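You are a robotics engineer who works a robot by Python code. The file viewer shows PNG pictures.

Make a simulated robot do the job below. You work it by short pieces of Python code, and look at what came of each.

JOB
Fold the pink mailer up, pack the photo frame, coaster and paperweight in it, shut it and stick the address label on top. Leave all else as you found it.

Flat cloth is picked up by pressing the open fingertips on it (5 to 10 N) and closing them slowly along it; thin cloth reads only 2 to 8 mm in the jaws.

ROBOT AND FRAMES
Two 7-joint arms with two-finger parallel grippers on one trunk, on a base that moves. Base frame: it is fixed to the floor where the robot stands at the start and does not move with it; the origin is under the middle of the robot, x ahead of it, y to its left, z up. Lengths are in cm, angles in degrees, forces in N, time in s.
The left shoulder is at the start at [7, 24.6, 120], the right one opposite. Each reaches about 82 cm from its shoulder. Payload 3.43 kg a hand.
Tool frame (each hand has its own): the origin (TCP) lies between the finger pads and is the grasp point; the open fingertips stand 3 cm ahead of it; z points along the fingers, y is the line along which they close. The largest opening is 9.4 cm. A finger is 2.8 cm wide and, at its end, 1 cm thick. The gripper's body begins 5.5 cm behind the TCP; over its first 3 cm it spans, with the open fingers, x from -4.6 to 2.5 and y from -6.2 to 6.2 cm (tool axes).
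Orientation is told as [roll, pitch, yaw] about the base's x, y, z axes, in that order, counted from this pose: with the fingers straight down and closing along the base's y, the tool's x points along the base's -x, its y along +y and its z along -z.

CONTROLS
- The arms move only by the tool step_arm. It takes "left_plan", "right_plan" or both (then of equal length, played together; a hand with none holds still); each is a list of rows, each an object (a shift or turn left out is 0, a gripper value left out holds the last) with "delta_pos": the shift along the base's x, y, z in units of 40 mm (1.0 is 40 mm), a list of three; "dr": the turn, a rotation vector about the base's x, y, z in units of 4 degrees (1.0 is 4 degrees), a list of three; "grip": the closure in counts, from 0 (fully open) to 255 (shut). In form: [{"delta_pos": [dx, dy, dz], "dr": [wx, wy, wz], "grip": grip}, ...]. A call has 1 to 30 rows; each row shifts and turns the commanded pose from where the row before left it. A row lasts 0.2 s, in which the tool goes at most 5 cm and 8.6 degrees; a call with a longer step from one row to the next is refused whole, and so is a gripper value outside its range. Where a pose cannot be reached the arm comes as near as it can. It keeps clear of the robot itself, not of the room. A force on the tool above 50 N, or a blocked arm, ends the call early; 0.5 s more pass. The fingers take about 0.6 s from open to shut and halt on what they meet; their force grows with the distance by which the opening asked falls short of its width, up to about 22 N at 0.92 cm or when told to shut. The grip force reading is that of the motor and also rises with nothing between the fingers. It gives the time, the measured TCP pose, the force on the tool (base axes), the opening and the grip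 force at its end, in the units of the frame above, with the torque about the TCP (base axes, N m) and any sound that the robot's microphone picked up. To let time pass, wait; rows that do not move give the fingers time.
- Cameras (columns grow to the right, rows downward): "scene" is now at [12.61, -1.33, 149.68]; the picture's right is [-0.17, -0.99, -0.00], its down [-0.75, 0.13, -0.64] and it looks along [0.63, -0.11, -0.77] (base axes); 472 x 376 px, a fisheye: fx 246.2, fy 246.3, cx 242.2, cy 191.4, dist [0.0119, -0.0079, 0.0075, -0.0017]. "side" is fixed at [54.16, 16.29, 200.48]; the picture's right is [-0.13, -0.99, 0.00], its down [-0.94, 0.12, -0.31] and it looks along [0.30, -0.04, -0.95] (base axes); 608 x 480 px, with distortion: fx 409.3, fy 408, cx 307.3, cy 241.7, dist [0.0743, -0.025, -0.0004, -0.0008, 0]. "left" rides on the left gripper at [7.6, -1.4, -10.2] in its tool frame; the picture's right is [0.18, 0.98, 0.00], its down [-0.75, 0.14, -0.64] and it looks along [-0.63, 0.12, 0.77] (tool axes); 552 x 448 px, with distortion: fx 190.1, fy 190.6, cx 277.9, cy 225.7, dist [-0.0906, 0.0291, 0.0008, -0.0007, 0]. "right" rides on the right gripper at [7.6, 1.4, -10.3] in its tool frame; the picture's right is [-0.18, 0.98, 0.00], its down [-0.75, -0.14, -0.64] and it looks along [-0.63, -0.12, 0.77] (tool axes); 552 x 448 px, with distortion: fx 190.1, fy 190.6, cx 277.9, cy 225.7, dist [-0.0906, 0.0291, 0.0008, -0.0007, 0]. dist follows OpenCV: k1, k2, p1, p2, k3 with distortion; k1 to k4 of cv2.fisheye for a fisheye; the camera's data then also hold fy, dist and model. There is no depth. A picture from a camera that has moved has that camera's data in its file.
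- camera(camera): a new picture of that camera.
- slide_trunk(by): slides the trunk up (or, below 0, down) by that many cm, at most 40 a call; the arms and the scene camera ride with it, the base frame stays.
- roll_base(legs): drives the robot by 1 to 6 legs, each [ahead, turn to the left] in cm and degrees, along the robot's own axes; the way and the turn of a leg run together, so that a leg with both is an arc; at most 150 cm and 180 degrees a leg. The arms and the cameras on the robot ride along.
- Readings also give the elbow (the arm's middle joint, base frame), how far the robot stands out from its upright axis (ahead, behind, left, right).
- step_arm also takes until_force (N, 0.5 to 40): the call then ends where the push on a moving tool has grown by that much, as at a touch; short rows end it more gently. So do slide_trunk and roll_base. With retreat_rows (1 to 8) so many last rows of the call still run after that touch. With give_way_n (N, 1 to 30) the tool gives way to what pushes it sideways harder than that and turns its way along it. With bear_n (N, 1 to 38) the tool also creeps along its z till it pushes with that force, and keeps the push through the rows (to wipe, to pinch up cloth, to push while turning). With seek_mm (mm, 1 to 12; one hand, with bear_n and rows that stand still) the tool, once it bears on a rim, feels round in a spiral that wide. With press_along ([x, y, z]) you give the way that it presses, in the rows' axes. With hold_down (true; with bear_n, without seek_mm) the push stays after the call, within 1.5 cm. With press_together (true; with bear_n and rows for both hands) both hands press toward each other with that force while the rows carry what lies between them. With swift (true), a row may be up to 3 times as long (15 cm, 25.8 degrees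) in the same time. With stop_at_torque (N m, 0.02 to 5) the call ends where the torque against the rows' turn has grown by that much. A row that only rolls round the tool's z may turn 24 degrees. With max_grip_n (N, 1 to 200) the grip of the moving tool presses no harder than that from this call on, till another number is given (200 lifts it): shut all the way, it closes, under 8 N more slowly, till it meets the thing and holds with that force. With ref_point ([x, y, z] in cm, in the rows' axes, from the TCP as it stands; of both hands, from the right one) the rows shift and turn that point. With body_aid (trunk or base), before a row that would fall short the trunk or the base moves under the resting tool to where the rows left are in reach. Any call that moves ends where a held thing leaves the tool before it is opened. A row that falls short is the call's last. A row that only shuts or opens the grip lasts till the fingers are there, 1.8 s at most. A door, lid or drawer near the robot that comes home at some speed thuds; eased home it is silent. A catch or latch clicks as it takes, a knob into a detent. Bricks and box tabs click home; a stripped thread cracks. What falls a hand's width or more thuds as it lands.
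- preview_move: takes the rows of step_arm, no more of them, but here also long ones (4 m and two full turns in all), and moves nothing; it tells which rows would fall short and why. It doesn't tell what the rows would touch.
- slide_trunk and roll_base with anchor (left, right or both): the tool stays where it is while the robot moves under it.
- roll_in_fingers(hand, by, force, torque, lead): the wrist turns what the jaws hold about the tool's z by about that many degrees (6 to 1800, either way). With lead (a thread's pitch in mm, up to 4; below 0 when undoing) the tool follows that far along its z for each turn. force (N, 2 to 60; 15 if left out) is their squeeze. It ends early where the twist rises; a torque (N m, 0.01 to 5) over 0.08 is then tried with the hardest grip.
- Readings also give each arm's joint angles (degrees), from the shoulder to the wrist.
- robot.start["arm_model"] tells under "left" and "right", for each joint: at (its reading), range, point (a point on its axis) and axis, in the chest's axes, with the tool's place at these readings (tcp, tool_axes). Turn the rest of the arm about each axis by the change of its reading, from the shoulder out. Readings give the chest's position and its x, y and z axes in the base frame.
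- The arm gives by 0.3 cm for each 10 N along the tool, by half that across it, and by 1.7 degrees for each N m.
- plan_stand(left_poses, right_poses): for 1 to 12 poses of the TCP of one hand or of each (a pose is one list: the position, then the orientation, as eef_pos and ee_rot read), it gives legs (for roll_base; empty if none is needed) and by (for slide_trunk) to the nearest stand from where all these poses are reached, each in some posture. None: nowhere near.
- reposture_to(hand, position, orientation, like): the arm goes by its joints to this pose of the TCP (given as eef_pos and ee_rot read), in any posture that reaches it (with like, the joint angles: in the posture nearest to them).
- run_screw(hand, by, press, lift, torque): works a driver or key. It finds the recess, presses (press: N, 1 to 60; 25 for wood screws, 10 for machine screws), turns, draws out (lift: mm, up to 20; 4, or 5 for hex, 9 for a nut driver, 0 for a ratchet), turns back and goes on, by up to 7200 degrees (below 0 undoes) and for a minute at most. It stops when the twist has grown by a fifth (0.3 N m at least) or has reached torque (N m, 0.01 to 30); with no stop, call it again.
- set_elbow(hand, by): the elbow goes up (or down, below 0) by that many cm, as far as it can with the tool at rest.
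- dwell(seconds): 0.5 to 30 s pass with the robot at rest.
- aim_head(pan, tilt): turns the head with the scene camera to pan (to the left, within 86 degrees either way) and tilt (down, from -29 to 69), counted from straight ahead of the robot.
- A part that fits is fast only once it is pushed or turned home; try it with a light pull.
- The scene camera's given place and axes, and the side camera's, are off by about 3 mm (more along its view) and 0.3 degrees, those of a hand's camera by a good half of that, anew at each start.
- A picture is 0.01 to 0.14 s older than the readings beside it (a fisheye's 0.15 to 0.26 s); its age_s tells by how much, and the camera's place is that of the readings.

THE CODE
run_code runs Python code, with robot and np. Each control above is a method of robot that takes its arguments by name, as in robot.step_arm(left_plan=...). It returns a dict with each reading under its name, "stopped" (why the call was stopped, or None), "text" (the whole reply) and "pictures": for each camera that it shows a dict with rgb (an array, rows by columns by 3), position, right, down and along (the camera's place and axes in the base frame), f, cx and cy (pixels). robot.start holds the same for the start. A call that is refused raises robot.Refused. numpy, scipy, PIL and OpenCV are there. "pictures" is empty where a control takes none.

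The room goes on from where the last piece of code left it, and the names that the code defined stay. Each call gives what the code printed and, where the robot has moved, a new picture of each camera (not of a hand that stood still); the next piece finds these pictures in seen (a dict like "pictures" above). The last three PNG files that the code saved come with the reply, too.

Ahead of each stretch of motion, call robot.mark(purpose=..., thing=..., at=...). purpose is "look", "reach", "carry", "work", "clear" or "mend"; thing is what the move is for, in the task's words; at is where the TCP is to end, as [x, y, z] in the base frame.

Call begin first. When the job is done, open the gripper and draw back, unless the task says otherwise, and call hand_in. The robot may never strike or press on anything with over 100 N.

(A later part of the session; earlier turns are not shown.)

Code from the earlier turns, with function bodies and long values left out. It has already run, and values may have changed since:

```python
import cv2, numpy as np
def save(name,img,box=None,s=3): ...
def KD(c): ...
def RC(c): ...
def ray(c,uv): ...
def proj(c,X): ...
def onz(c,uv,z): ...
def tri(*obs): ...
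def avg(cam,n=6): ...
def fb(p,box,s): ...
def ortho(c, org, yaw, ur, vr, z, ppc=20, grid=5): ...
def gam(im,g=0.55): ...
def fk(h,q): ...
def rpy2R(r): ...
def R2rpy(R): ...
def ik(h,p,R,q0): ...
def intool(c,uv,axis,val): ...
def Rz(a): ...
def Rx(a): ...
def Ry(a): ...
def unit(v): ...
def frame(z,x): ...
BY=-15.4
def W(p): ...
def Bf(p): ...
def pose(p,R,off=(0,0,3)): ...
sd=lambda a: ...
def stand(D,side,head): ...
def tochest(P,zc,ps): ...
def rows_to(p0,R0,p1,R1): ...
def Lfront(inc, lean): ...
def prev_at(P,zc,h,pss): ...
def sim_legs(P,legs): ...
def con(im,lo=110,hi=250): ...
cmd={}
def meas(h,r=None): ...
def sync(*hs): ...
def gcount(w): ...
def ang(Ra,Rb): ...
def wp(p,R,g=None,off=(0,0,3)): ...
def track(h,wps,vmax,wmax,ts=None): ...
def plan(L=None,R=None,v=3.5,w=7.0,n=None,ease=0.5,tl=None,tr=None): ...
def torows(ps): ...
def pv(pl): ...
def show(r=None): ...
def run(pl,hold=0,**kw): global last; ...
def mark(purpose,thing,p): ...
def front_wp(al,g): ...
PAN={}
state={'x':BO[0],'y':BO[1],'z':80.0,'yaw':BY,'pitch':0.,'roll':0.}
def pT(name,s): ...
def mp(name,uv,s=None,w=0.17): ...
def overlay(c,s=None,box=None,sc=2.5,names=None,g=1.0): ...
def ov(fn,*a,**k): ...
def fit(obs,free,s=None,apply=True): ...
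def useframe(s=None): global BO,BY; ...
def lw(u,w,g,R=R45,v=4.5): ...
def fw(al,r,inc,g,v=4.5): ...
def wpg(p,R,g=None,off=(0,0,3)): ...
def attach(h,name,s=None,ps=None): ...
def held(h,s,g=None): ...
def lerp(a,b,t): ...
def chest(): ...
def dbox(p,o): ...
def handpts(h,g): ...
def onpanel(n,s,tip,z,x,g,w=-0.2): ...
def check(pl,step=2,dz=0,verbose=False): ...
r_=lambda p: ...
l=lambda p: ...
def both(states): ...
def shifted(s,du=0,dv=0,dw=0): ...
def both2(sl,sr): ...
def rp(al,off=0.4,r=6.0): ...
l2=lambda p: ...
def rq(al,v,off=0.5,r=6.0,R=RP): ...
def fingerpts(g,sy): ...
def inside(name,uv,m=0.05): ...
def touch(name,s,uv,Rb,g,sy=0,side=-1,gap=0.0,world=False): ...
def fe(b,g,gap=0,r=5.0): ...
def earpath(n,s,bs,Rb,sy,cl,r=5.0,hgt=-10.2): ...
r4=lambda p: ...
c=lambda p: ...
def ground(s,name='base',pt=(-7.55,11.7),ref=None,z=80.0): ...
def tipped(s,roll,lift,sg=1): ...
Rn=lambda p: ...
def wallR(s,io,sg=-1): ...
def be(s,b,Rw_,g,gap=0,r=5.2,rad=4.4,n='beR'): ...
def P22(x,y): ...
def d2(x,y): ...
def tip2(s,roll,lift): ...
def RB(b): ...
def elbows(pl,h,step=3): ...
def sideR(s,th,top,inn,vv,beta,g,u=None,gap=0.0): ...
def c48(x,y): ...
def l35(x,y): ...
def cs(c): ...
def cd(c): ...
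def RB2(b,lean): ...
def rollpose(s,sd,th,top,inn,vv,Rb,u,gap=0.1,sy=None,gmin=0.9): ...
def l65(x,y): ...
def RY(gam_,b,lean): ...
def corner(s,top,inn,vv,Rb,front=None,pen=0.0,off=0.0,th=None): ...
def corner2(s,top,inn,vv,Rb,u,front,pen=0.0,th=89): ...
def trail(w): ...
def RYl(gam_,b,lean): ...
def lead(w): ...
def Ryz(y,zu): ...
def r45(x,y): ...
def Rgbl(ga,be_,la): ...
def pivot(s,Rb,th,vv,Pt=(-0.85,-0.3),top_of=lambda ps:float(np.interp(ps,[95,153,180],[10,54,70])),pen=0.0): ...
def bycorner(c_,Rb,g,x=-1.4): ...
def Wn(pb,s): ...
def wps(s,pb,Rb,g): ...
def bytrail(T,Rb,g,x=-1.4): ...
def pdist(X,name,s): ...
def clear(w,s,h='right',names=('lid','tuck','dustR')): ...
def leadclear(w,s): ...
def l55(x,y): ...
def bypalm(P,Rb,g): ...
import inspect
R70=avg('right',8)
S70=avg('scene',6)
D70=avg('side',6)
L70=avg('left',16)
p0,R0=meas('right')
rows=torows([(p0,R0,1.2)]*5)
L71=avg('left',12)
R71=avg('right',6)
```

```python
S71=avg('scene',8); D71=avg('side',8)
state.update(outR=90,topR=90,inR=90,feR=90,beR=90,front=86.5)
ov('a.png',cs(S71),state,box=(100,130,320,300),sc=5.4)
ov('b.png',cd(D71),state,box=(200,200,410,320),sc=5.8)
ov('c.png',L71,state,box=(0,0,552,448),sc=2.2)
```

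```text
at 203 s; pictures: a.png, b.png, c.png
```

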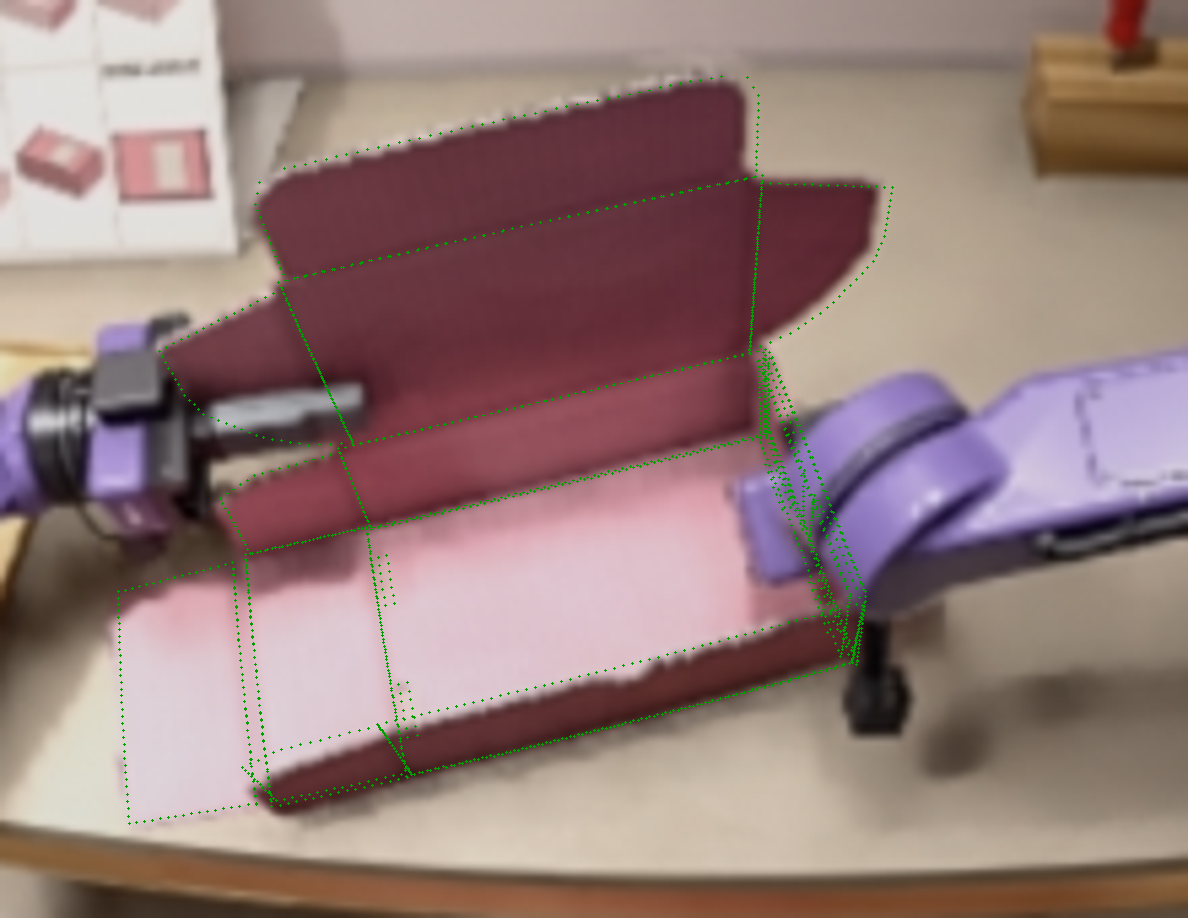

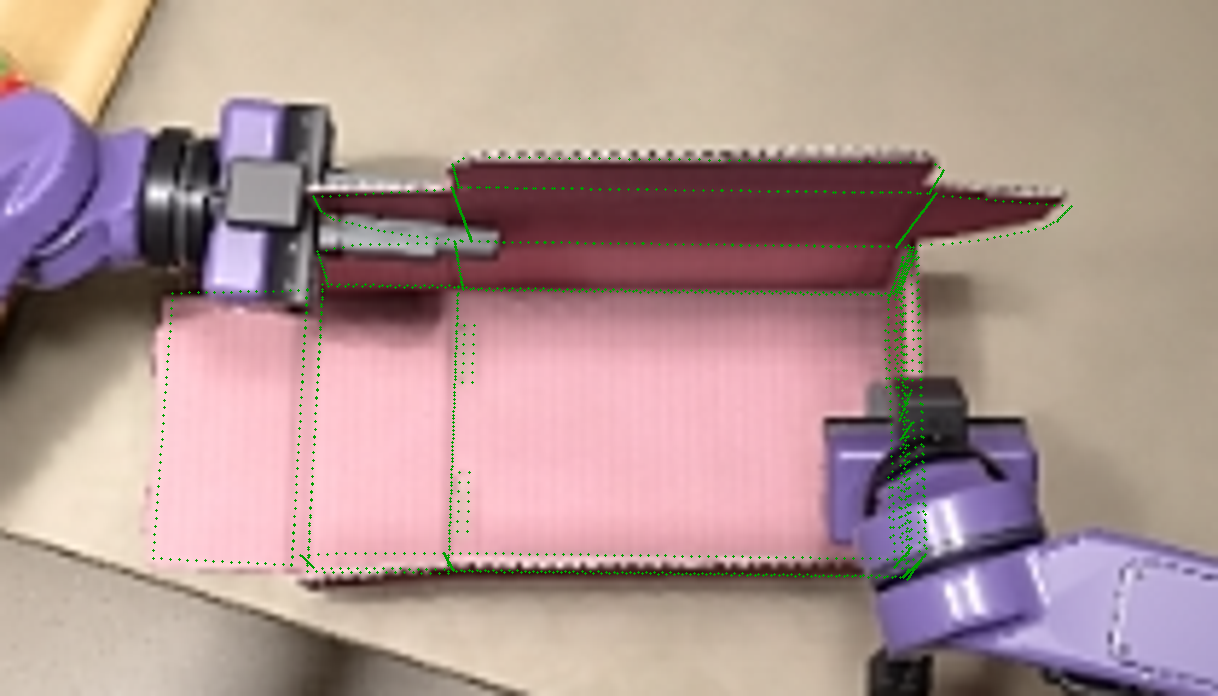

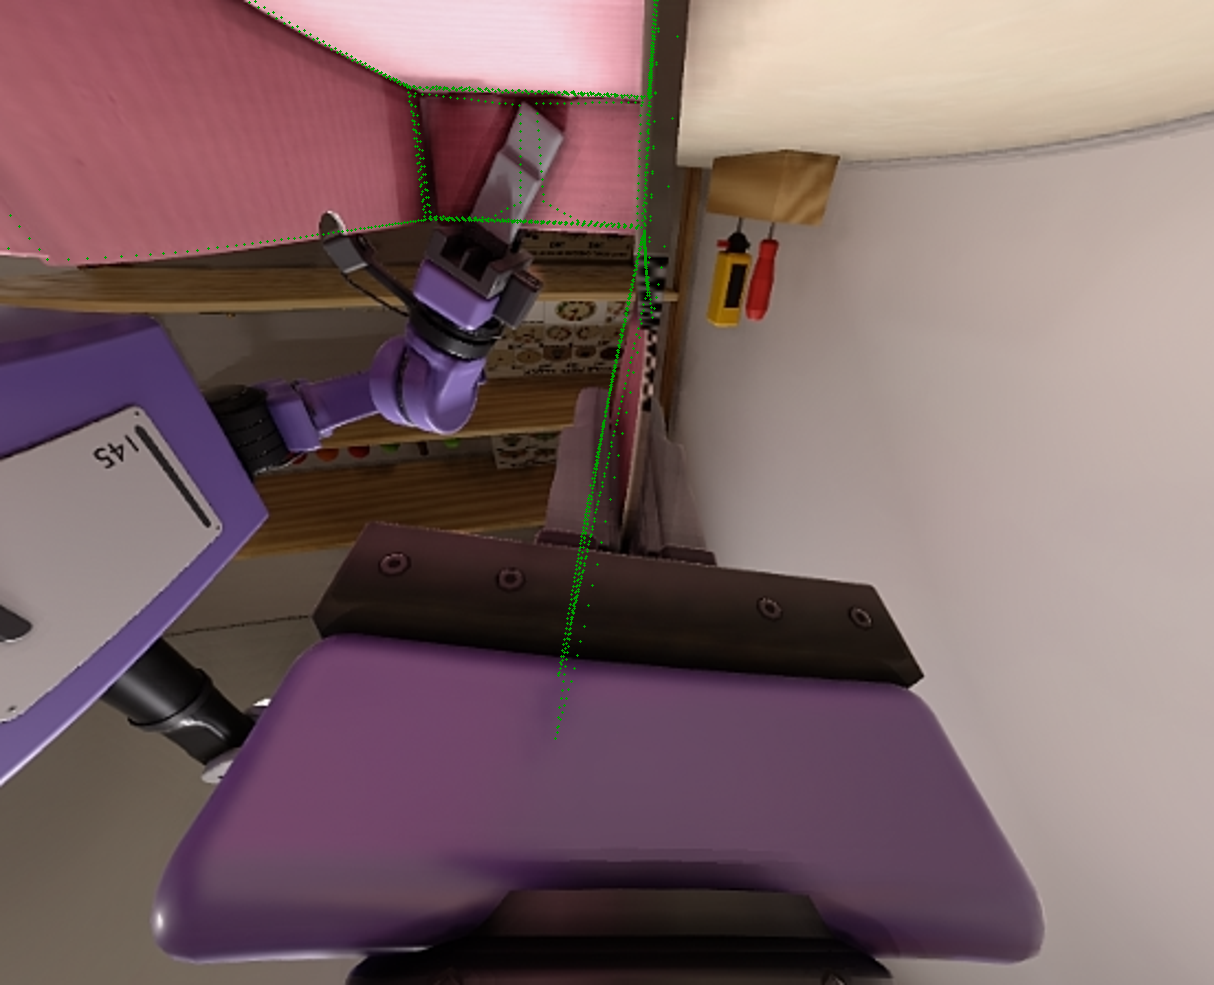

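```python
def cv(o,s): return lambda x,y:(o[0]+x/s-0.5+0.5/s,o[1]+y/s-0.5+0.5/s)
a=cv((100,130),5.4); b=cv((200,200),5.8)
Sc=cs(S71); Dc=cd(D71)
obs=[(Sc,'inL',(-7.05,26.7),a(128,828)),(Sc,'dustR',(26.9,-17),a(880,186)),(Sc,'dustR',(29.2,-10.6),a(750,178)),(Sc,'dustL',(26.9,17),a(160,352)),
 (Sc,'beL',(13.1,18.5),a(213,503)),(Sc,'beL',(7.85,18.5),a(245,553)),(Sc,'feL',(-7.85,18.5),a(283,812)),(Sc,'feL',(-13.1,18.5),a(255,790)),
 (Dc,'inL',(-7.05,26.7),b(154,563)),(Dc,'inL',(7.05,26.7),b(168,298)),(Dc,'dustR',(26.9,-17),b(1068,202)),
 (R71,'front',(-7.6,-11.45),(238,78)),(R71,'front',(-14.75,-11.45),(239,236))]
s=fit(obs,['x','y','yaw','lid','feL','front','back'],state,True)
ov('a.png',Sc,state,box=(100,130,320,300),sc=5.4)
ov('b.png',R71,state,box=(150,0,552,330),sc=3)
useframe(); show()
```

```text
{'x': np.float64(81.95), 'y': np.float64(8.9), 'yaw': np.float64(-7.23), 'lid': np.float64(11.3), 'feL': np.float64(-4.91), 'front': np.float64(84.13), 'back': np.float64(87.05)} res [0.9 1.8 1.7 0.4 1.2 1.2 0.7 1.1 0.5 0.7 0.8 4.8 0.8]
t 203.3 stopped: None [('heard', 'click, click')]
  l tip [ 7.1   8.95 12.5 ] z [-0.08 -1.   -0.05] x [ 0.14  0.04 -0.99] F [1.25 0.46 1.5 ] T [ 0.42 -0.07  0.15] w 0.67 gf 22.2 dev 0.43 0.6 q [  87.   55.   64.   88.   34.  -66. -113.]
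  r tip [  0.89 -11.27   1.52] z [ 0.53 -0.   -0.85] x [-0.85 -0.01 -0.53] F [-1.37 -5.92 31.4 ] T [0.18 1.37 0.02] w 1.4 gf 5.6 dev 0.27 1.2 q [  88.   43.   71.  122. -113.  -80.  106.]
  >> right joints allow a turn about the tool's z of: [70.0, -340.0]
  >> heard: click, click
at 203 s; pictures: a.png, b.png
```

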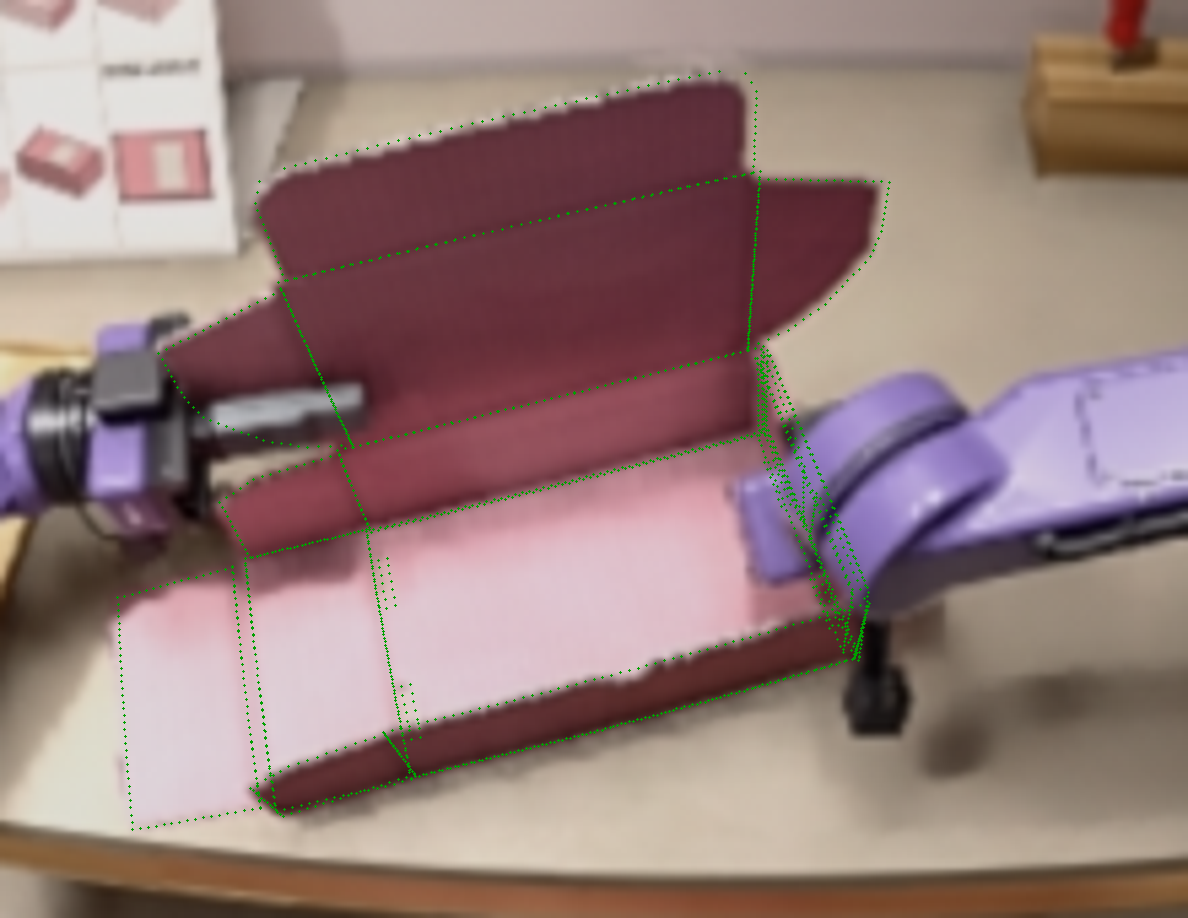

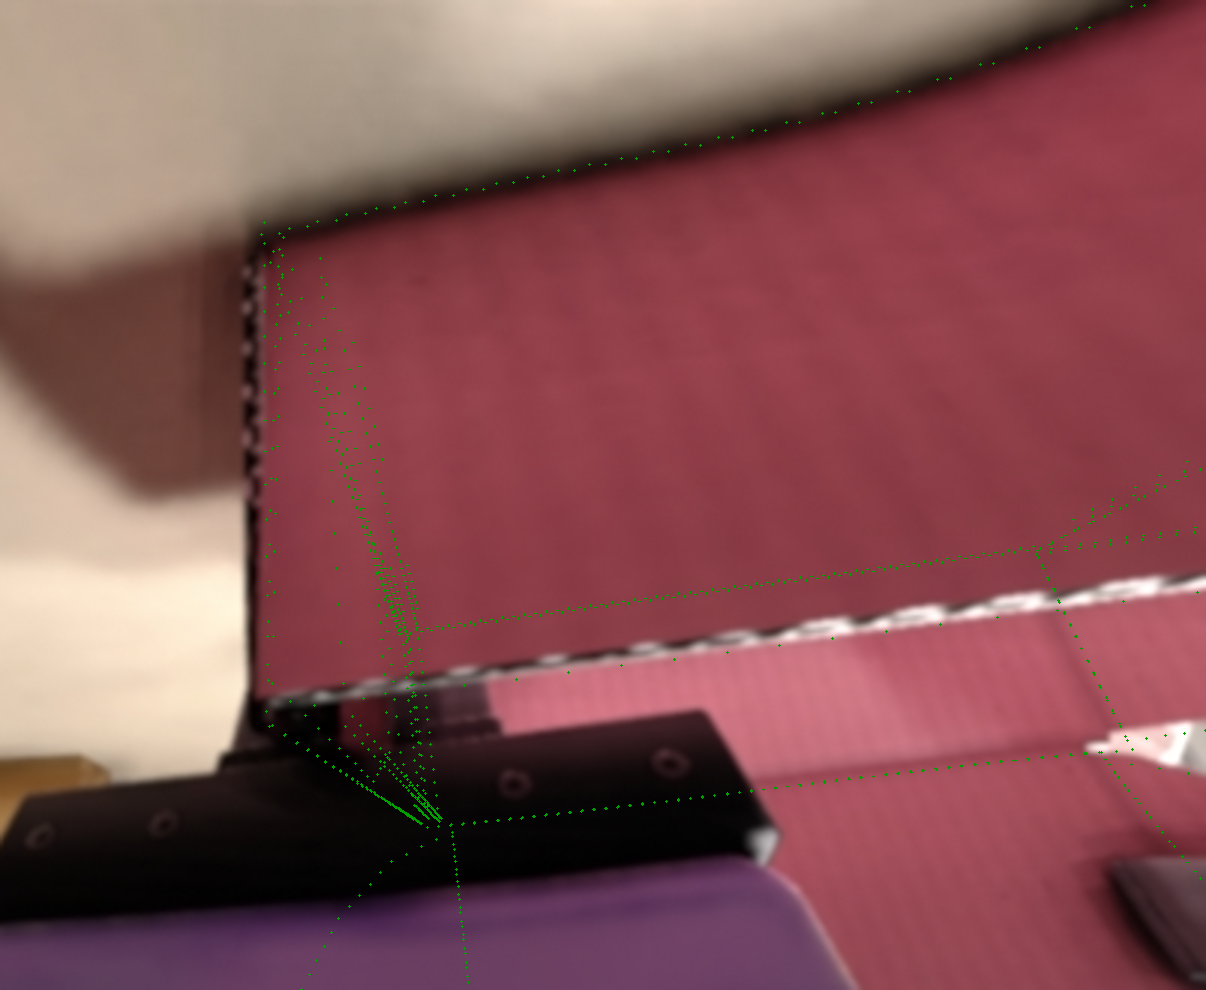

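```python
def boxpts(x,y,z,st=1.0):
    g=[np.linspace(a,b,max(2,int(np.ceil((b-a)/st))+1)) for a,b in (x,y,z)]
    P=np.array(np.meshgrid(*g)).reshape(3,-1).T
    m=np.zeros(len(P),bool)
    for i,(a,b) in enumerate((x,y,z)): m|=np.isclose(P[:,i],a)|np.isclose(P[:,i],b)
    return P[m]
def cloud(h,g):
    yb=max(4.8,g/2+1.55); sy=-1.4 if h=='left' else 1.4
    B=np.r_[boxpts((-2.5,2.5),(-yb,yb),(-7.2,-5.5)),boxpts((-2.5,2.5),(-4.8,4.8),(-11,-7.2)),boxpts((-6.1,-2.5),(-2,2),(-10,-6.5))]
    S=np.array([(8.0,sy,-11,2.2),(5.5,sy*.7,-12.5,1.2),(0,0,-13,3.8),(0,0,-16,4.2),(0,0,-20.5,5.8)])
    return np.r_[np.c_[B,np.zeros(len(B))],S]
def pd2(X,name,s):
    R,t=pT(name,s); Q=(X-t)@R; A=np.array(PAN[name][3],float); B=np.roll(A,-1,0); E=B-A
    D=Q[:,None,:2]-A[None]; tt=np.clip((D*E).sum(2)/(E*E).sum(1),0,1); d=np.linalg.norm(D-tt[...,None]*E,axis=2).min(1)
    cr=E[None,:,0]*D[...,1]-E[None,:,1]*D[...,0]; ins=(cr>=-1e-9).all(1)|(cr<=1e-9).all(1)
    return np.hypot(np.where(ins,0,d),Q[:,2]-0.09)-0.12
def clr(w,s,h,skip=(),names=None):
    """min distance of body and fingers to each panel"""
    p,R,g=w; C=cloud(h,g); X=C[:,:3]@R.T+p; F=np.r_[fingerpts(g,1),fingerpts(g,-1)]@R.T+p; out={}
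    for n in names or PAN:
        out['B:'+n]=(pd2(X,n,s)-C[:,3]).min()
        if n not in skip: out['F:'+n]=pd2(F,n,s).min()
    out['B:table']=(X[:,2]-C[:,3]-80).min(); out['F:table']=F[:,2].min()-80
    return out
def rep(ws,ss,h,skip=(),lim=1.5):
    if isinstance(ss,dict): ss=[ss]*len(ws)
    for w,s in zip(ws,ss):
        c=clr(w,s,h,skip); print('  tip',Bf(w[0]+3*w[1][:,2]).round(1),'g %.1f'%w[2],{k:round(float(v),1) for k,v in c.items() if v<lim})
def hh(a,b):
    A=np.r_[cloud('left',a[2]),np.c_[np.r_[fingerpts(a[2],1),fingerpts(a[2],-1)][::3],np.zeros(len(np.r_[fingerpts(a[2],1),fingerpts(a[2],-1)][::3]))]]
    B=np.r_[cloud('right',b[2]),np.c_[np.r_[fingerpts(b[2],1),fingerpts(b[2],-1)][::3],np.zeros(len(np.r_[fingerpts(b[2],1),fingerpts(b[2],-1)][::3]))]]
    from scipy.spatial.distance import cdist
    return (cdist(A[:,:3]@a[1].T+a[0],B[:,:3]@b[1].T+b[0])-A[:,3][:,None]-B[:,3][None]).min()
sync()
s0=dict(state)
bs=[-8,20,45,70,95,120,142,163]
def Rbe(b):
    zz=np.array([[0,-.76,-.65],[0.05,-.72,-.69],[.17,-.55,-.8],[.30,-.35,-.89],[.38,-.2,-.9]]); xx=np.array([[-.3,.95,0],[-.7,.7,0],[-.95,.3,0],[-1,0,0],[-1,0,0]]); k=[0,45,90,125,160]
    return frame([np.interp(b,k,zz[:,i]) for i in range(3)],[np.interp(b,k,xx[:,i]) for i in range(3)])
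SS=[dict(s0,beL=b,back=86,lid=8) for b in bs]
BE=[touch('beL',s,(7.55+3.0,11.45+(5.0 if b<100 else 5.2)),Rbe(b),0.0) for s,b in zip(SS,bs)]
rep(BE,SS,'left',skip=('beL',),lim=2.5)
pL,RL=meas('left'); RLb=Rz(BY).T@RL
pre=[wp((7.2,9.6,12.5),RLb,3.0),wp((7.6,18.8,12.6),RLb,3.0),wp((9.6,21.0,8.5),frame((0,-.9,-.42),(-.15,.42,-.9)),0.8),wp((10.6,18.0,4.2),Rbe(0),0.0)]
pl=plan(L=pre+BE,v=3.0,w=7.0)
print(len(pl['left']))
rep(pl['left'][:14],dict(s0,back=86,lid=8),'left',lim=2)
check(pl); pv(pl)
```

```text
tip [10.6 15.8  3.7] g 0.0 {'F:table': 2.4}
  tip [ 7.9 16.1  3.6] g 0.0 {'F:outL': 2.0, 'F:table': 2.3}
  tip [ 5.9 15.4  3.4] g 0.0 {'F:outL': 1.9, 'B:dustL': 2.3, 'F:table': 2.2}
  tip [ 3.9 14.1  3.2] g 0.0 {'F:outL': 1.8, 'B:dustL': 0.3, 'F:table': 2.1}
  tip [ 2.2 12.2  2.9] g 0.0 {'F:base': 2.2, 'F:outL': 1.7, 'B:dustL': 1.4, 'F:table': 2.0}
  tip [1.9 9.9 2.9] g 0.0 {'F:base': 1.7, 'F:outL': 2.0, 'B:dustL': 2.4, 'F:table': 2.1}
  tip [3.  8.2 2.8] g 0.0 {'F:base': 1.7, 'B:lid': 2.0, 'B:dustL': 2.0, 'F:table': 2.0}
  tip [4.6 6.9 2.7] g 0.0 {'F:base': 1.6, 'F:back': 1.7, 'B:lid': 0.8, 'B:dustL': 0.9, 'F:table': 2.0}
26
  tip [ 7.1  9.  12.5] g 0.0 {'F:lid': 0.2, 'B:dustL': 0.2, 'F:dustL': -0.1}
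  tip [ 7.1  9.2 12.5] g 1.6 {'F:lid': -0.1, 'B:dustL': 0.4, 'F:dustL': -0.0}
  tip [ 7.2  9.8 12.5] g 3.0 {'F:lid': 0.6, 'B:dustL': 1.0, 'F:dustL': 0.7}
  tip [ 7.3 11.8 12.5] g 3.0 {'F:lid': 1.2, 'F:dustL': 0.7}
  tip [ 7.3 15.  12.6] g 3.0 {'F:dustL': 0.7}
  tip [ 7.4 18.  12.6] g 3.0 {'F:dustL': 1.3}
  tip [ 7.9 19.2 12.4] g 2.7 {}
  tip [ 8.4 19.9 11.6] g 2.2 {}
  tip [ 9.  20.5 10.3] g 1.6 {}
  tip [ 9.5 20.9  9. ] g 1.0 {}
  tip [ 9.8 20.9  7.6] g 0.6 {}
  tip [10.2 19.9  5.9] g 0.3 {'F:beL': 1.6}
  tip [10.6 18.3  4.4] g 0.1 {'F:beL': 1.2}
  tip [10.4 15.8  3.7] g 0.0 {'F:beL': 0.6}
left ikerr 0.0 q [141. -12.  16. 115.  36.   2.  -7.] q4 83.0 122.0 {'table': 2.0, 'tray': 2.0, 'coaster': 3.9}
preview(25 rows): every row is in reach
at 203 s; pictures: scene, side
```

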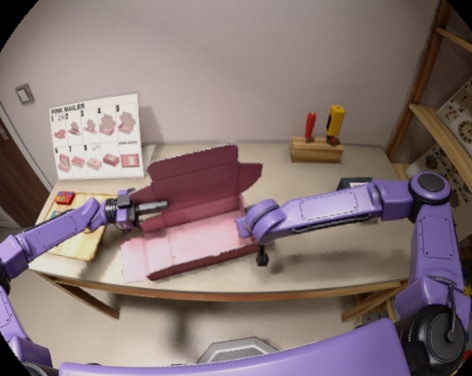

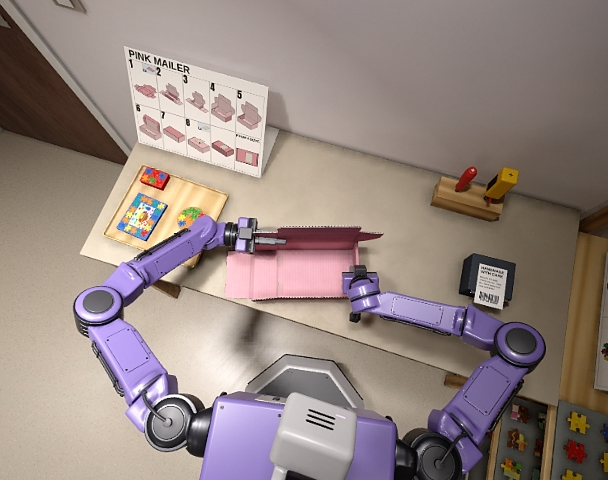

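```python
def Rbe(b):
    k=[0,45,70,90,125,160]
    zz=np.array([[0,-.76,-.65],[0.1,-.76,-.64],[.22,-.7,-.68],[.3,-.58,-.76],[.40,-.38,-.83],[.47,-.2,-.86]]); xx=np.array([[-.3,.95,0],[-.7,.7,0],[-.88,.45,0],[-.96,.25,0],[-1,0,0],[-1,0,0]])
    return frame([np.interp(b,k,zz[:,i]) for i in range(3)],[np.interp(b,k,xx[:,i]) for i in range(3)])
BE=[touch('beL',s,(7.55+3.0,11.45+(5.0 if b<100 else 5.2)),Rbe(b),0.0) for s,b in zip(SS,bs)]
rep(BE,SS,'left',skip=('beL',),lim=2.5)
pre=[wp((7.3,9.6,12.5),RLb,3.2),wp((7.8,18.8,12.6),RLb,3.2),wp((9.8,21.0,8.5),frame((0,-.9,-.42),(-.15,.42,-.9)),0.8),wp((10.8,17.6,4.4),Rbe(0),0.0),BE[0]]
pR,RR=meas('right')
pl=plan(L=pre,R=[(pR,RR,0.0)],v=3.0,w=7.0)
pl['right']=[(pR,RR,0.0)]*len(pl['left'])
mark('reach','back left ear of the mailer',BE[0][0])
run(pl)
```

```text
tip [10.6 15.8  3.7] g 0.0 {'F:table': 2.4}
  tip [ 7.9 16.1  3.6] g 0.0 {'F:outL': 2.0, 'F:table': 2.3}
  tip [ 5.9 15.4  3.5] g 0.0 {'F:outL': 1.8, 'F:table': 2.2}
  tip [ 4.3 14.1  3.3] g 0.0 {'F:outL': 1.8, 'B:dustL': 1.8, 'F:table': 2.2}
  tip [ 2.7 12.1  3. ] g 0.0 {'F:base': 2.0, 'F:outL': 1.6, 'B:dustL': 2.4, 'F:table': 2.0}
  tip [2.1 9.8 2.8] g 0.0 {'F:base': 1.4, 'F:outL': 1.8, 'F:table': 1.8}
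  tip [3.1 8.1 2.7] g 0.0 {'F:base': 1.4, 'B:front': 2.4, 'F:table': 1.7}
  tip [4.7 6.9 2.6] g 0.0 {'F:base': 1.4, 'B:front': 1.6, 'F:back': 1.7, 'B:lid': 1.9, 'B:dustL': 1.9, 'F:table': 1.8}
t 207.1 stopped: None []
  l tip [10.61 15.82  3.68] z [ 0.01 -0.76 -0.65] x [-0.44  0.58 -0.69] F [-0.56  0.43  1.  ] T [-0.02 -0.    0.  ] w 0.03 gf 17.0 dev 0.03 0.4 q [108.  49.  41.  87.   4. -50. -60.]
  r tip [  0.88 -11.25   1.51] z [ 0.53 -0.01 -0.85] x [-0.85 -0.01 -0.53] F [ 1.17 -3.68 29.6 ] T [0.23 1.06 0.08] w 1.32 gf 22.1 dev 0.03 0.1 q [  88.   43.   71.  122. -113.  -79.  106.]
  >> left joints allow a turn about the tool's z of: [130.0, -260.0]
  >> right joints allow a turn about the tool's z of: [70.0, -340.0]
at 207 s; pictures: scene, left, side
```

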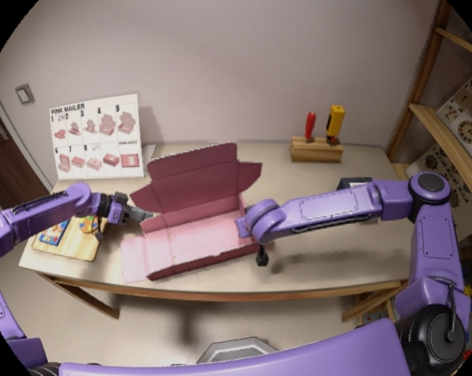

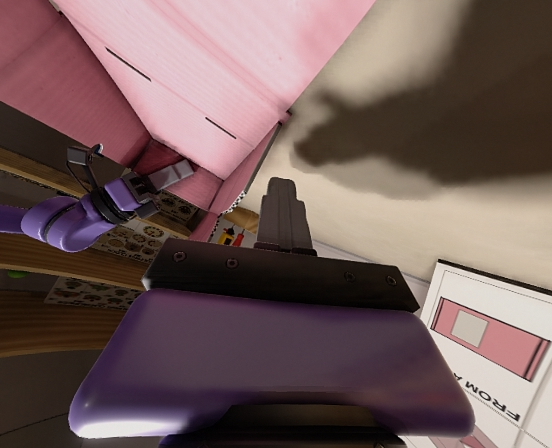

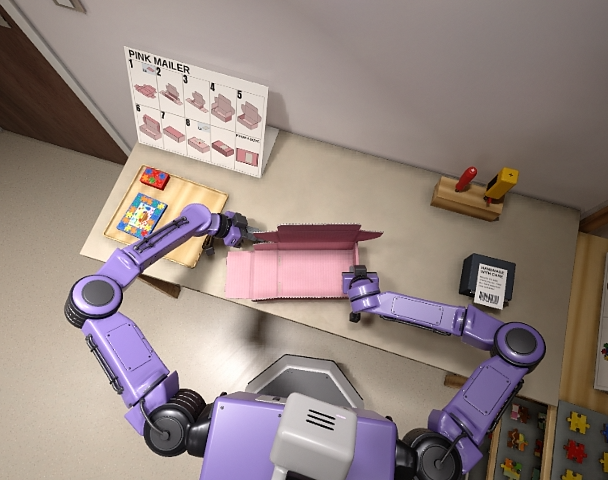

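```python
L72=avg('left',6); S72=avg('scene',6)
s1=dict(state,back=86,lid=9)
ov('a.png',L72,s1,box=(0,0,400,300),sc=3)
ov('b.png',cs(S72),s1,box=(100,130,320,300),sc=5.4)
save('c.png',np.ascontiguousarray(L72['rgb'][::-1,::-1]),(0,0,160,200),5)
```

```text
at 207 s; pictures: a.png, b.png, c.png
```

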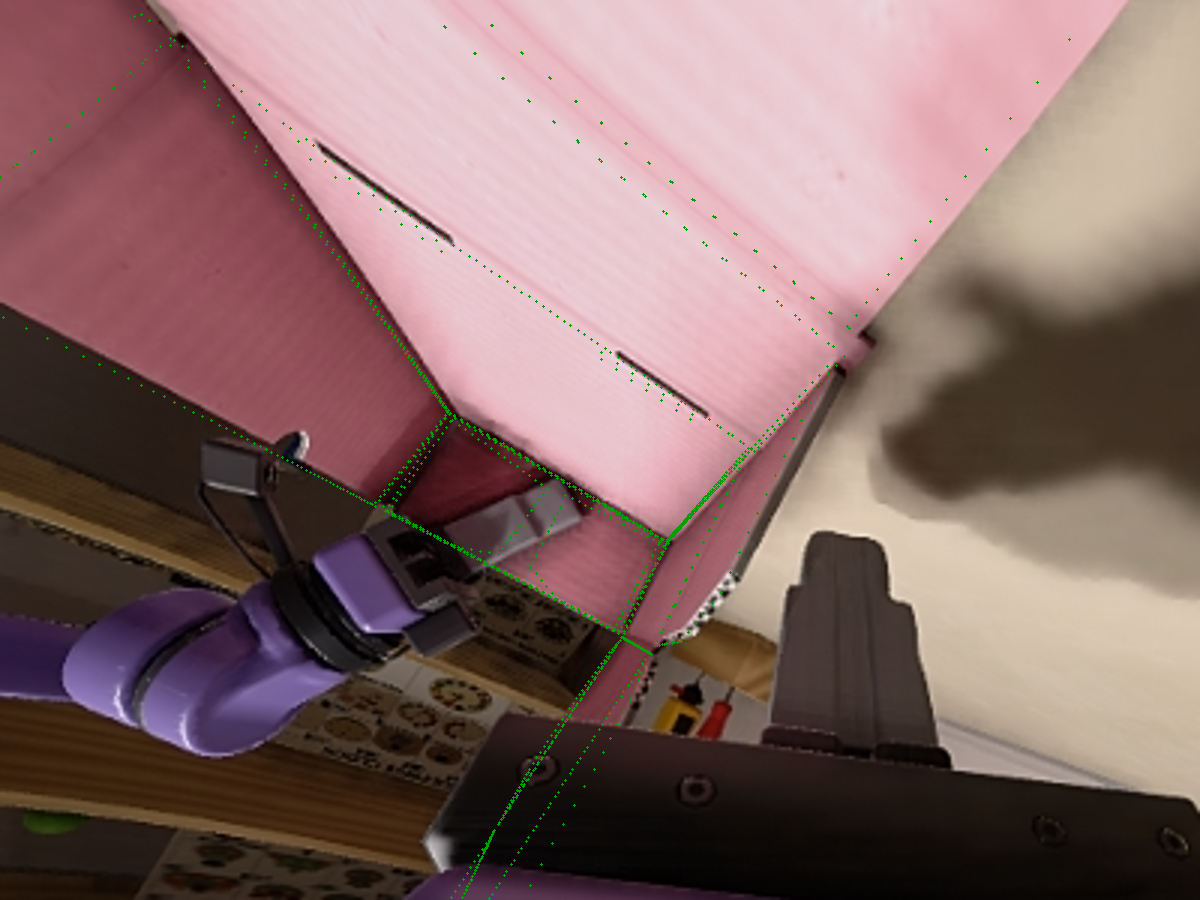

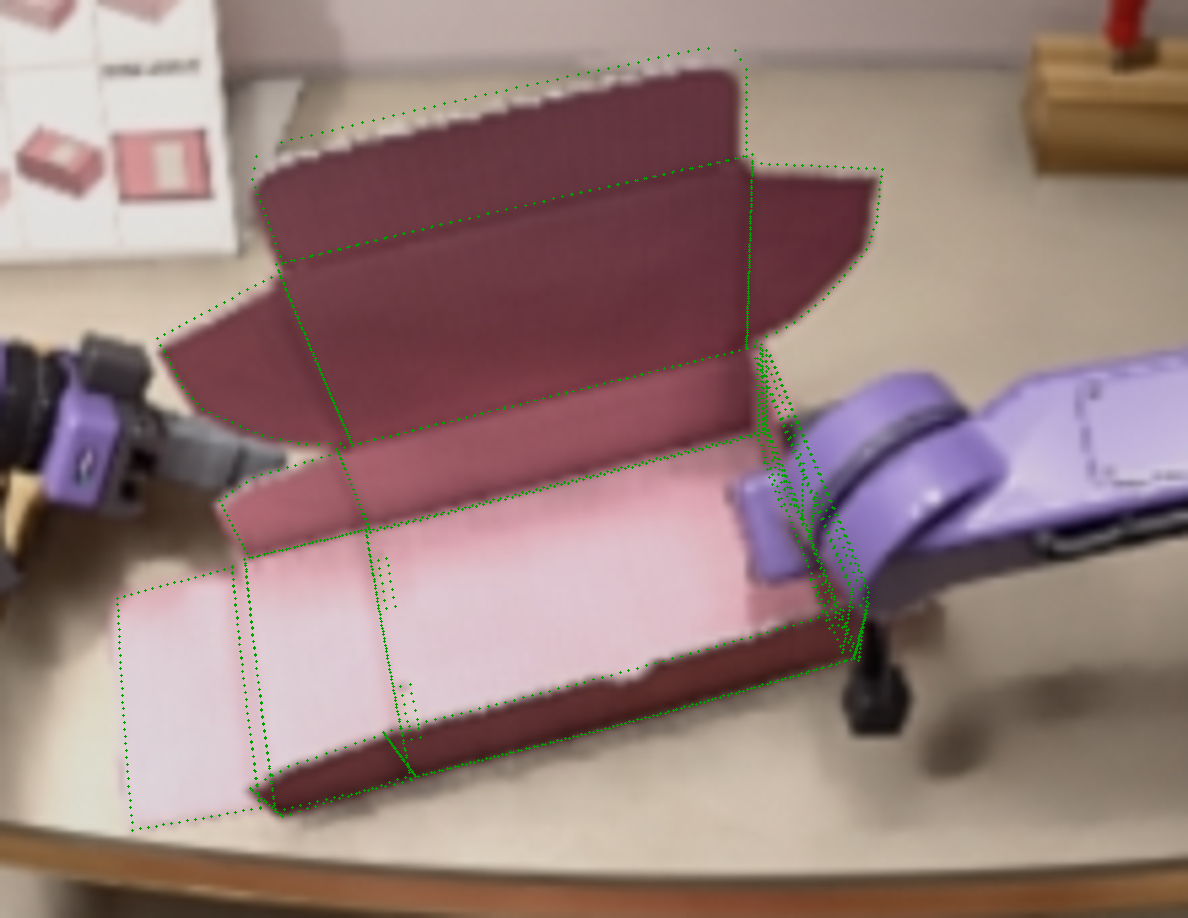

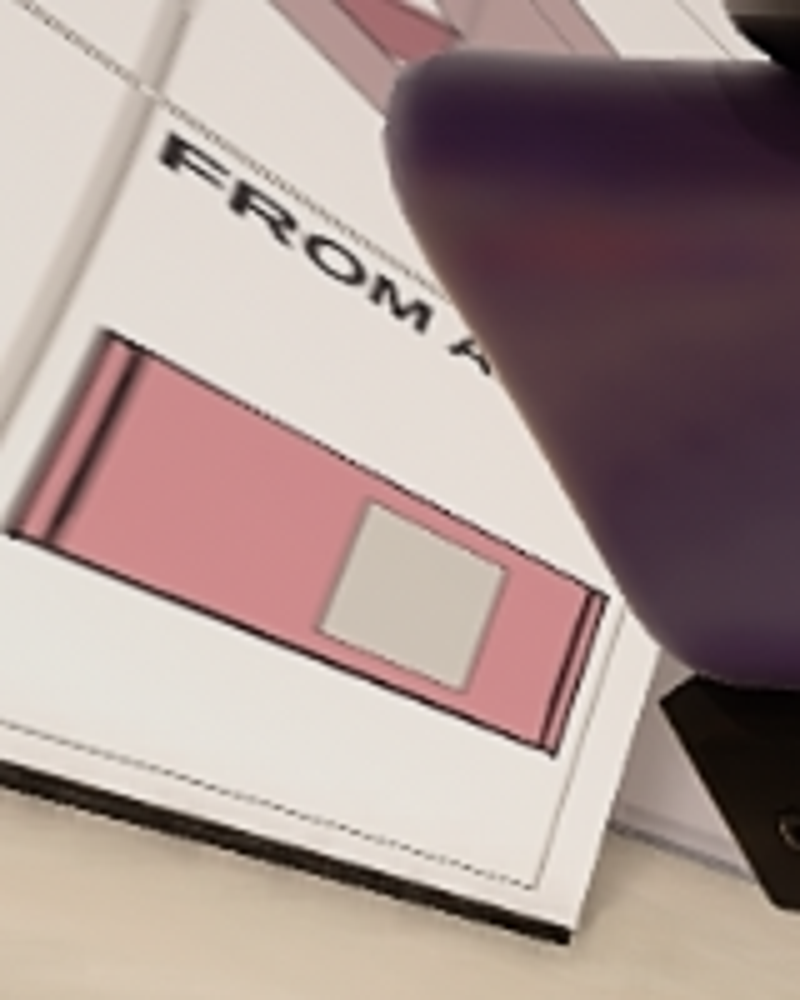

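```python
state.update(back=86,lid=10.5)
SS=[dict(state,beL=b) for b in bs]
BE=[touch('beL',s,(7.55+3.0,11.45+(5.0 if b<100 else 5.2)),Rbe(b),0.0) for s,b in zip(SS,bs)]
bf=[-14,20,45,70,95,120,142,163]
def Rfe(b): return Rgbl(0,np.interp(b,[0,90,160],[-22,-15,-8]),np.interp(b,[0,90,160],[8,4,0]))
SF=[dict(state,beL=86,feL=b,front=85) for b in bf]
FE=[touch('feL',s,(-7.55-3.0,11.45+4.8),Rfe(b),0.0) for s,b in zip(SF,bf)]
rep(FE,SF,'left',skip=('feL',),lim=2.0)
tr=[wp((2.4,8.2,4.5),Rbe(140),0),wp((0.3,11.0,9.2),Rgbl(0,-20,18),0),wp((-6,14.5,10.2),Rgbl(0,-22,12),0),wp((-10.4,16,8.6),Rfe(0),0),(FE[0][0]+Rz(BY)@np.array([-.3,0,1.5]),FE[0][1],0.0),FE[0]]
pl1=plan(L=BE[1:],v=1.8,w=7.0)
c0=dict(cmd); cmd['left']=BE[-1][:2]
pl2=plan(L=tr,v=3.2,w=7.0); cmd.update(c0)
print(len(pl1['left']),len(pl2['left']))
rep(pl2['left'][3:],dict(state,beL=86),'left',lim=1.8)
check({'left':pl1['left']+pl2['left']})
print(pv({'left':pl1['left']+pl2['left'][1:]}))
```

```text
tip [-10.8  15.6   3. ] g 0.0 {}
  tip [-7.9 16.6  3. ] g 0.0 {}
  tip [-6.  15.8  3.1] g 0.0 {}
  tip [-4.6 14.3  3.2] g 0.0 {}
  tip [-2.5 12.3  3.4] g 0.0 {'F:beL': 1.8}
  tip [-2.2 10.2  3.5] g 0.0 {'F:beL': 1.6}
  tip [-3.2  8.7  3.4] g 0.0 {}
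  tip [-4.7  7.5  3.3] g 0.0 {'F:front': 1.6}
14 10
  tip [ 0.8 10.4  8.6] g 0.0 {'F:beL': 1.7}
  tip [-1.3 12.2  9.7] g 0.0 {}
  tip [-5.  14.1 10.2] g 0.0 {}
  tip [-8.7 15.6  9.6] g 0.0 {}
  tip [-10.7  15.9   7.9] g 0.0 {'F:feL': 1.1}
  tip [-11.1  15.6   5. ] g 0.0 {'F:feL': 1.1}
  tip [-10.8  15.6   3. ] g 0.0 {'F:feL': 1.0}
left ikerr 1.2 q [148.  21.   8. 142.  27.   1. -24.] q4 87.0 142.0 {'table': 1.7, 'tray': 5.7, 'coaster': 7.9}
preview(22 rows): left hand would fall short: row 19, 20 (row 19: joint 4 at its end (1 is at the shoulder); short by 0.6 cm and 0.0 degrees; another posture of the arm reaches the last pose; with body_aid the robot looks for a place from which the rows are in reach)
False
at 207 s; pictures: scene, side
```

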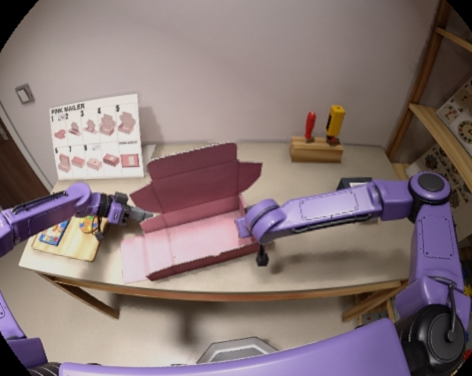

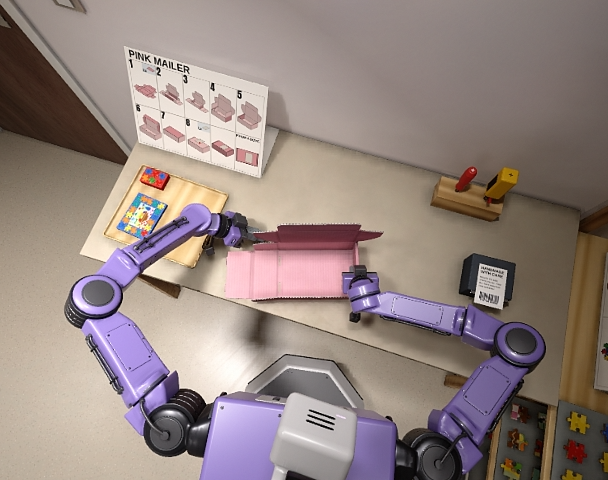

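```python
def Rfe(b): return Rgbl(0,np.interp(b,[0,90,160],[-14,-12,-6]),np.interp(b,[0,90,160],[-5,-2,0]))
FE=[touch('feL',s,(-7.55-3.0,11.45+4.8),Rfe(b),0.0) for s,b in zip(SF,bf)]
rep(FE,SF,'left',skip=('feL',),lim=1.6)
tr=[wp((2.4,8.2,4.5),Rbe(140),0),wp((0.3,11.0,9.2),Rgbl(0,-16,14),0),wp((-6,14.5,10.0),Rgbl(0,-14,3),0),wp((-10.6,15.8,8.6),Rfe(0),0),(FE[0][0]+Rz(BY)@np.array([-.3,0,1.5]),FE[0][1],0.0),FE[0]]
pl1=plan(L=BE[1:],v=1.8,w=7.0)
c0=dict(cmd); cmd['left']=BE[-1][:2]
pl2=plan(L=tr,v=3.0,w=7.0); cmd['left']=FE[0][:2]; pl3=plan(L=FE[1:],v=1.8); cmd.update(c0)
rep(pl2['left'][3:],dict(state,beL=86,feL=-5),'left',lim=1.5)
check({'left':pl1['left']+pl2['left']+pl3['left']})
if pv({'left':pl1['left']+pl2['left'][1:]+pl3['left'][1:]}):
    mark('work','back left ear of the mailer',BE[-1][0])
    if run(pl1,hold=1):
        L73=robot.camera(camera='left')['pictures']['left']; D73=robot.camera(camera='side')['pictures']['side']
        mark('reach','front left ear of the mailer',FE[0][0]); run(pl2)
        ov('a.png',L73,dict(state,beL=163),box=(100,50,450,300),sc=3)
```

```text
tip [-11.4  15.5   3.2] g 0.0 {}
  tip [-8.2 16.8  3.3] g 0.0 {}
  tip [-6.  16.   3.4] g 0.0 {}
  tip [-4.6 14.3  3.5] g 0.0 {}
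  tip [-2.6 12.3  3.4] g 0.0 {}
  tip [-2.2 10.2  3.4] g 0.0 {'F:beL': 1.5}
  tip [-3.2  8.7  3.4] g 0.0 {}
  tip [-4.7  7.5  3.3] g 0.0 {'F:front': 1.6}
  tip [ 0.9 10.3  8.5] g 0.0 {}
  tip [-1.2 12.1  9.6] g 0.0 {}
  tip [-4.9 14.1 10. ] g 0.0 {}
  tip [-8.7 15.4  9.5] g 0.0 {}
  tip [-11.   15.7   7.9] g 0.0 {'F:feL': 1.2}
  tip [-11.7  15.5   5.1] g 0.0 {'F:feL': 1.4}
  tip [-11.4  15.5   3.2] g 0.0 {'F:feL': 0.9}
left ikerr 0.0 q [149. -21.  16. 117.  40. -32.  12.] q4 87.0 137.0 {'table': 1.7, 'tray': 5.7, 'coaster': 7.9}
preview(32 rows): every row is in reach
t 210.2 stopped: None []
  l tip [4.95 6.78 2.55] z [ 0.47 -0.21 -0.86] x [-0.88 -0.11 -0.46] F [-0.56  0.43  0.2 ] T [ 0.    0.04 -0.02] w 0.03 gf 16.7 dev 0.29 0.5 q [138.  -6.  20. 118.  37.  17. -20.]
  r tip [  0.9  -11.13   1.45] z [ 0.53 -0.   -0.85] x [-0.85 -0.01 -0.53] F [ 0.83 -4.13 31.  ] T [0.23 1.27 0.09] w 1.32 gf 21.8 dev 0.15 0.2 q [  88.   43.   71.  122. -113.  -79.  106.]
  >> left joints allow a turn about the tool's z of: [60.0, -340.0]
t 212.5 stopped: None []
  l tip [-11.34  15.34   3.19] z [-0.08 -0.24 -0.97] x [-1.    0.02  0.08] F [-0.74  0.31 -1.1 ] T [-0.03  0.02  0.04] w 0.03 gf 17.4 dev 0.17 0.4 q [151.  -0.   8. 135.  40. -23. -12.]
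  r tip [  0.89 -11.11   1.45] z [ 0.53 -0.   -0.85] x [-0.85 -0.01 -0.53] F [ 0.69 -4.65 31.5 ] T [0.27 1.79 0.22] w 1.32 gf 21.7 dev 0.16 0.2 q [  88.   43.   71.  121. -113.  -79.  106.]
  >> left joints allow a turn about the tool's z of: [260.0, -90.0]
at 213 s; pictures: scene, left, side, a.png
```

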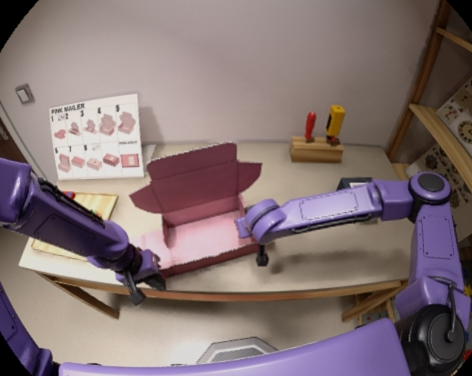

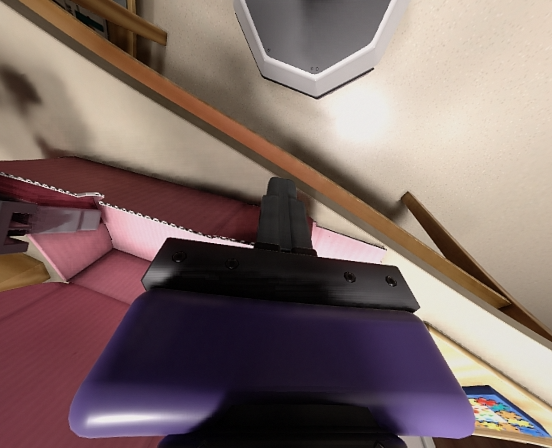

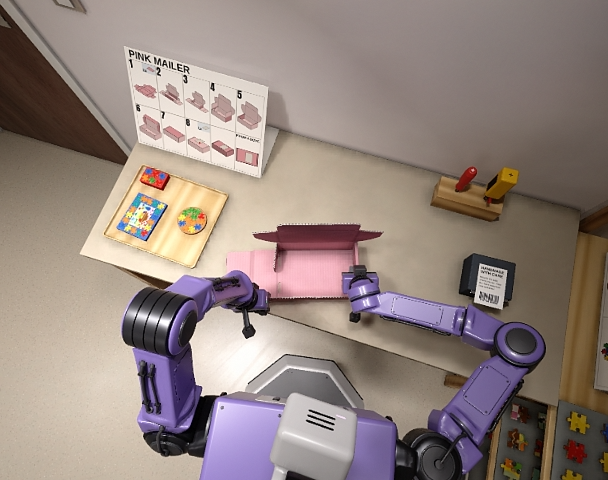

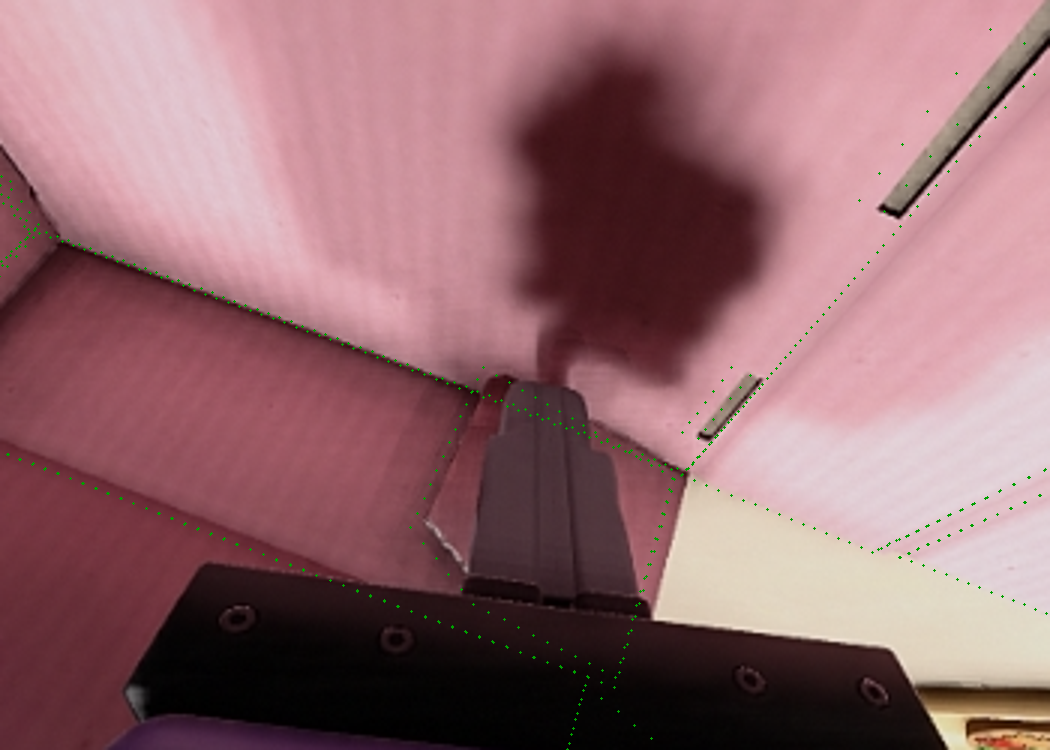

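```python
D74=avg('side',8); S74=avg('scene',6); L74=avg('left',6)
c3=cv((100,50),3)
for n,p in dict(slotB_near_in=(750,373),slotB_near_out=(762,379),slotB_far_in=(699,435),slotB_far_out=(708,440),slotF_in=(879,209),slotF_out=(900,218),corner=(688,472),crease=(1000,155),creaseb=(800,360)).items():
    print(n,Bf(onz(L73,c3(*p),80.3)).round(2))
ov('a.png',cd(D74),dict(state,beL=88),box=(220,215,330,305),sc=10)
ov('b.png',cs(S74),dict(state,beL=88),box=(120,190,230,290),sc=10)
```

```text
slotB_near_in [[ 2.36 11.28  0.3 ]]
slotB_near_out [[ 2.39 11.63  0.3 ]]
slotB_far_in [[ 5.38 11.29  0.3 ]]
slotB_far_out [[ 5.44 11.6   0.3 ]]
slotF_in [[-2.39 11.2   0.3 ]]
slotF_out [[-2.39 11.61  0.3 ]]
corner [[ 7.36 11.81  0.3 ]]
crease [[-3.81 12.18  0.3 ]]
creaseb [[ 1.39 12.04  0.3 ]]
at 213 s; pictures: a.png, b.png
```

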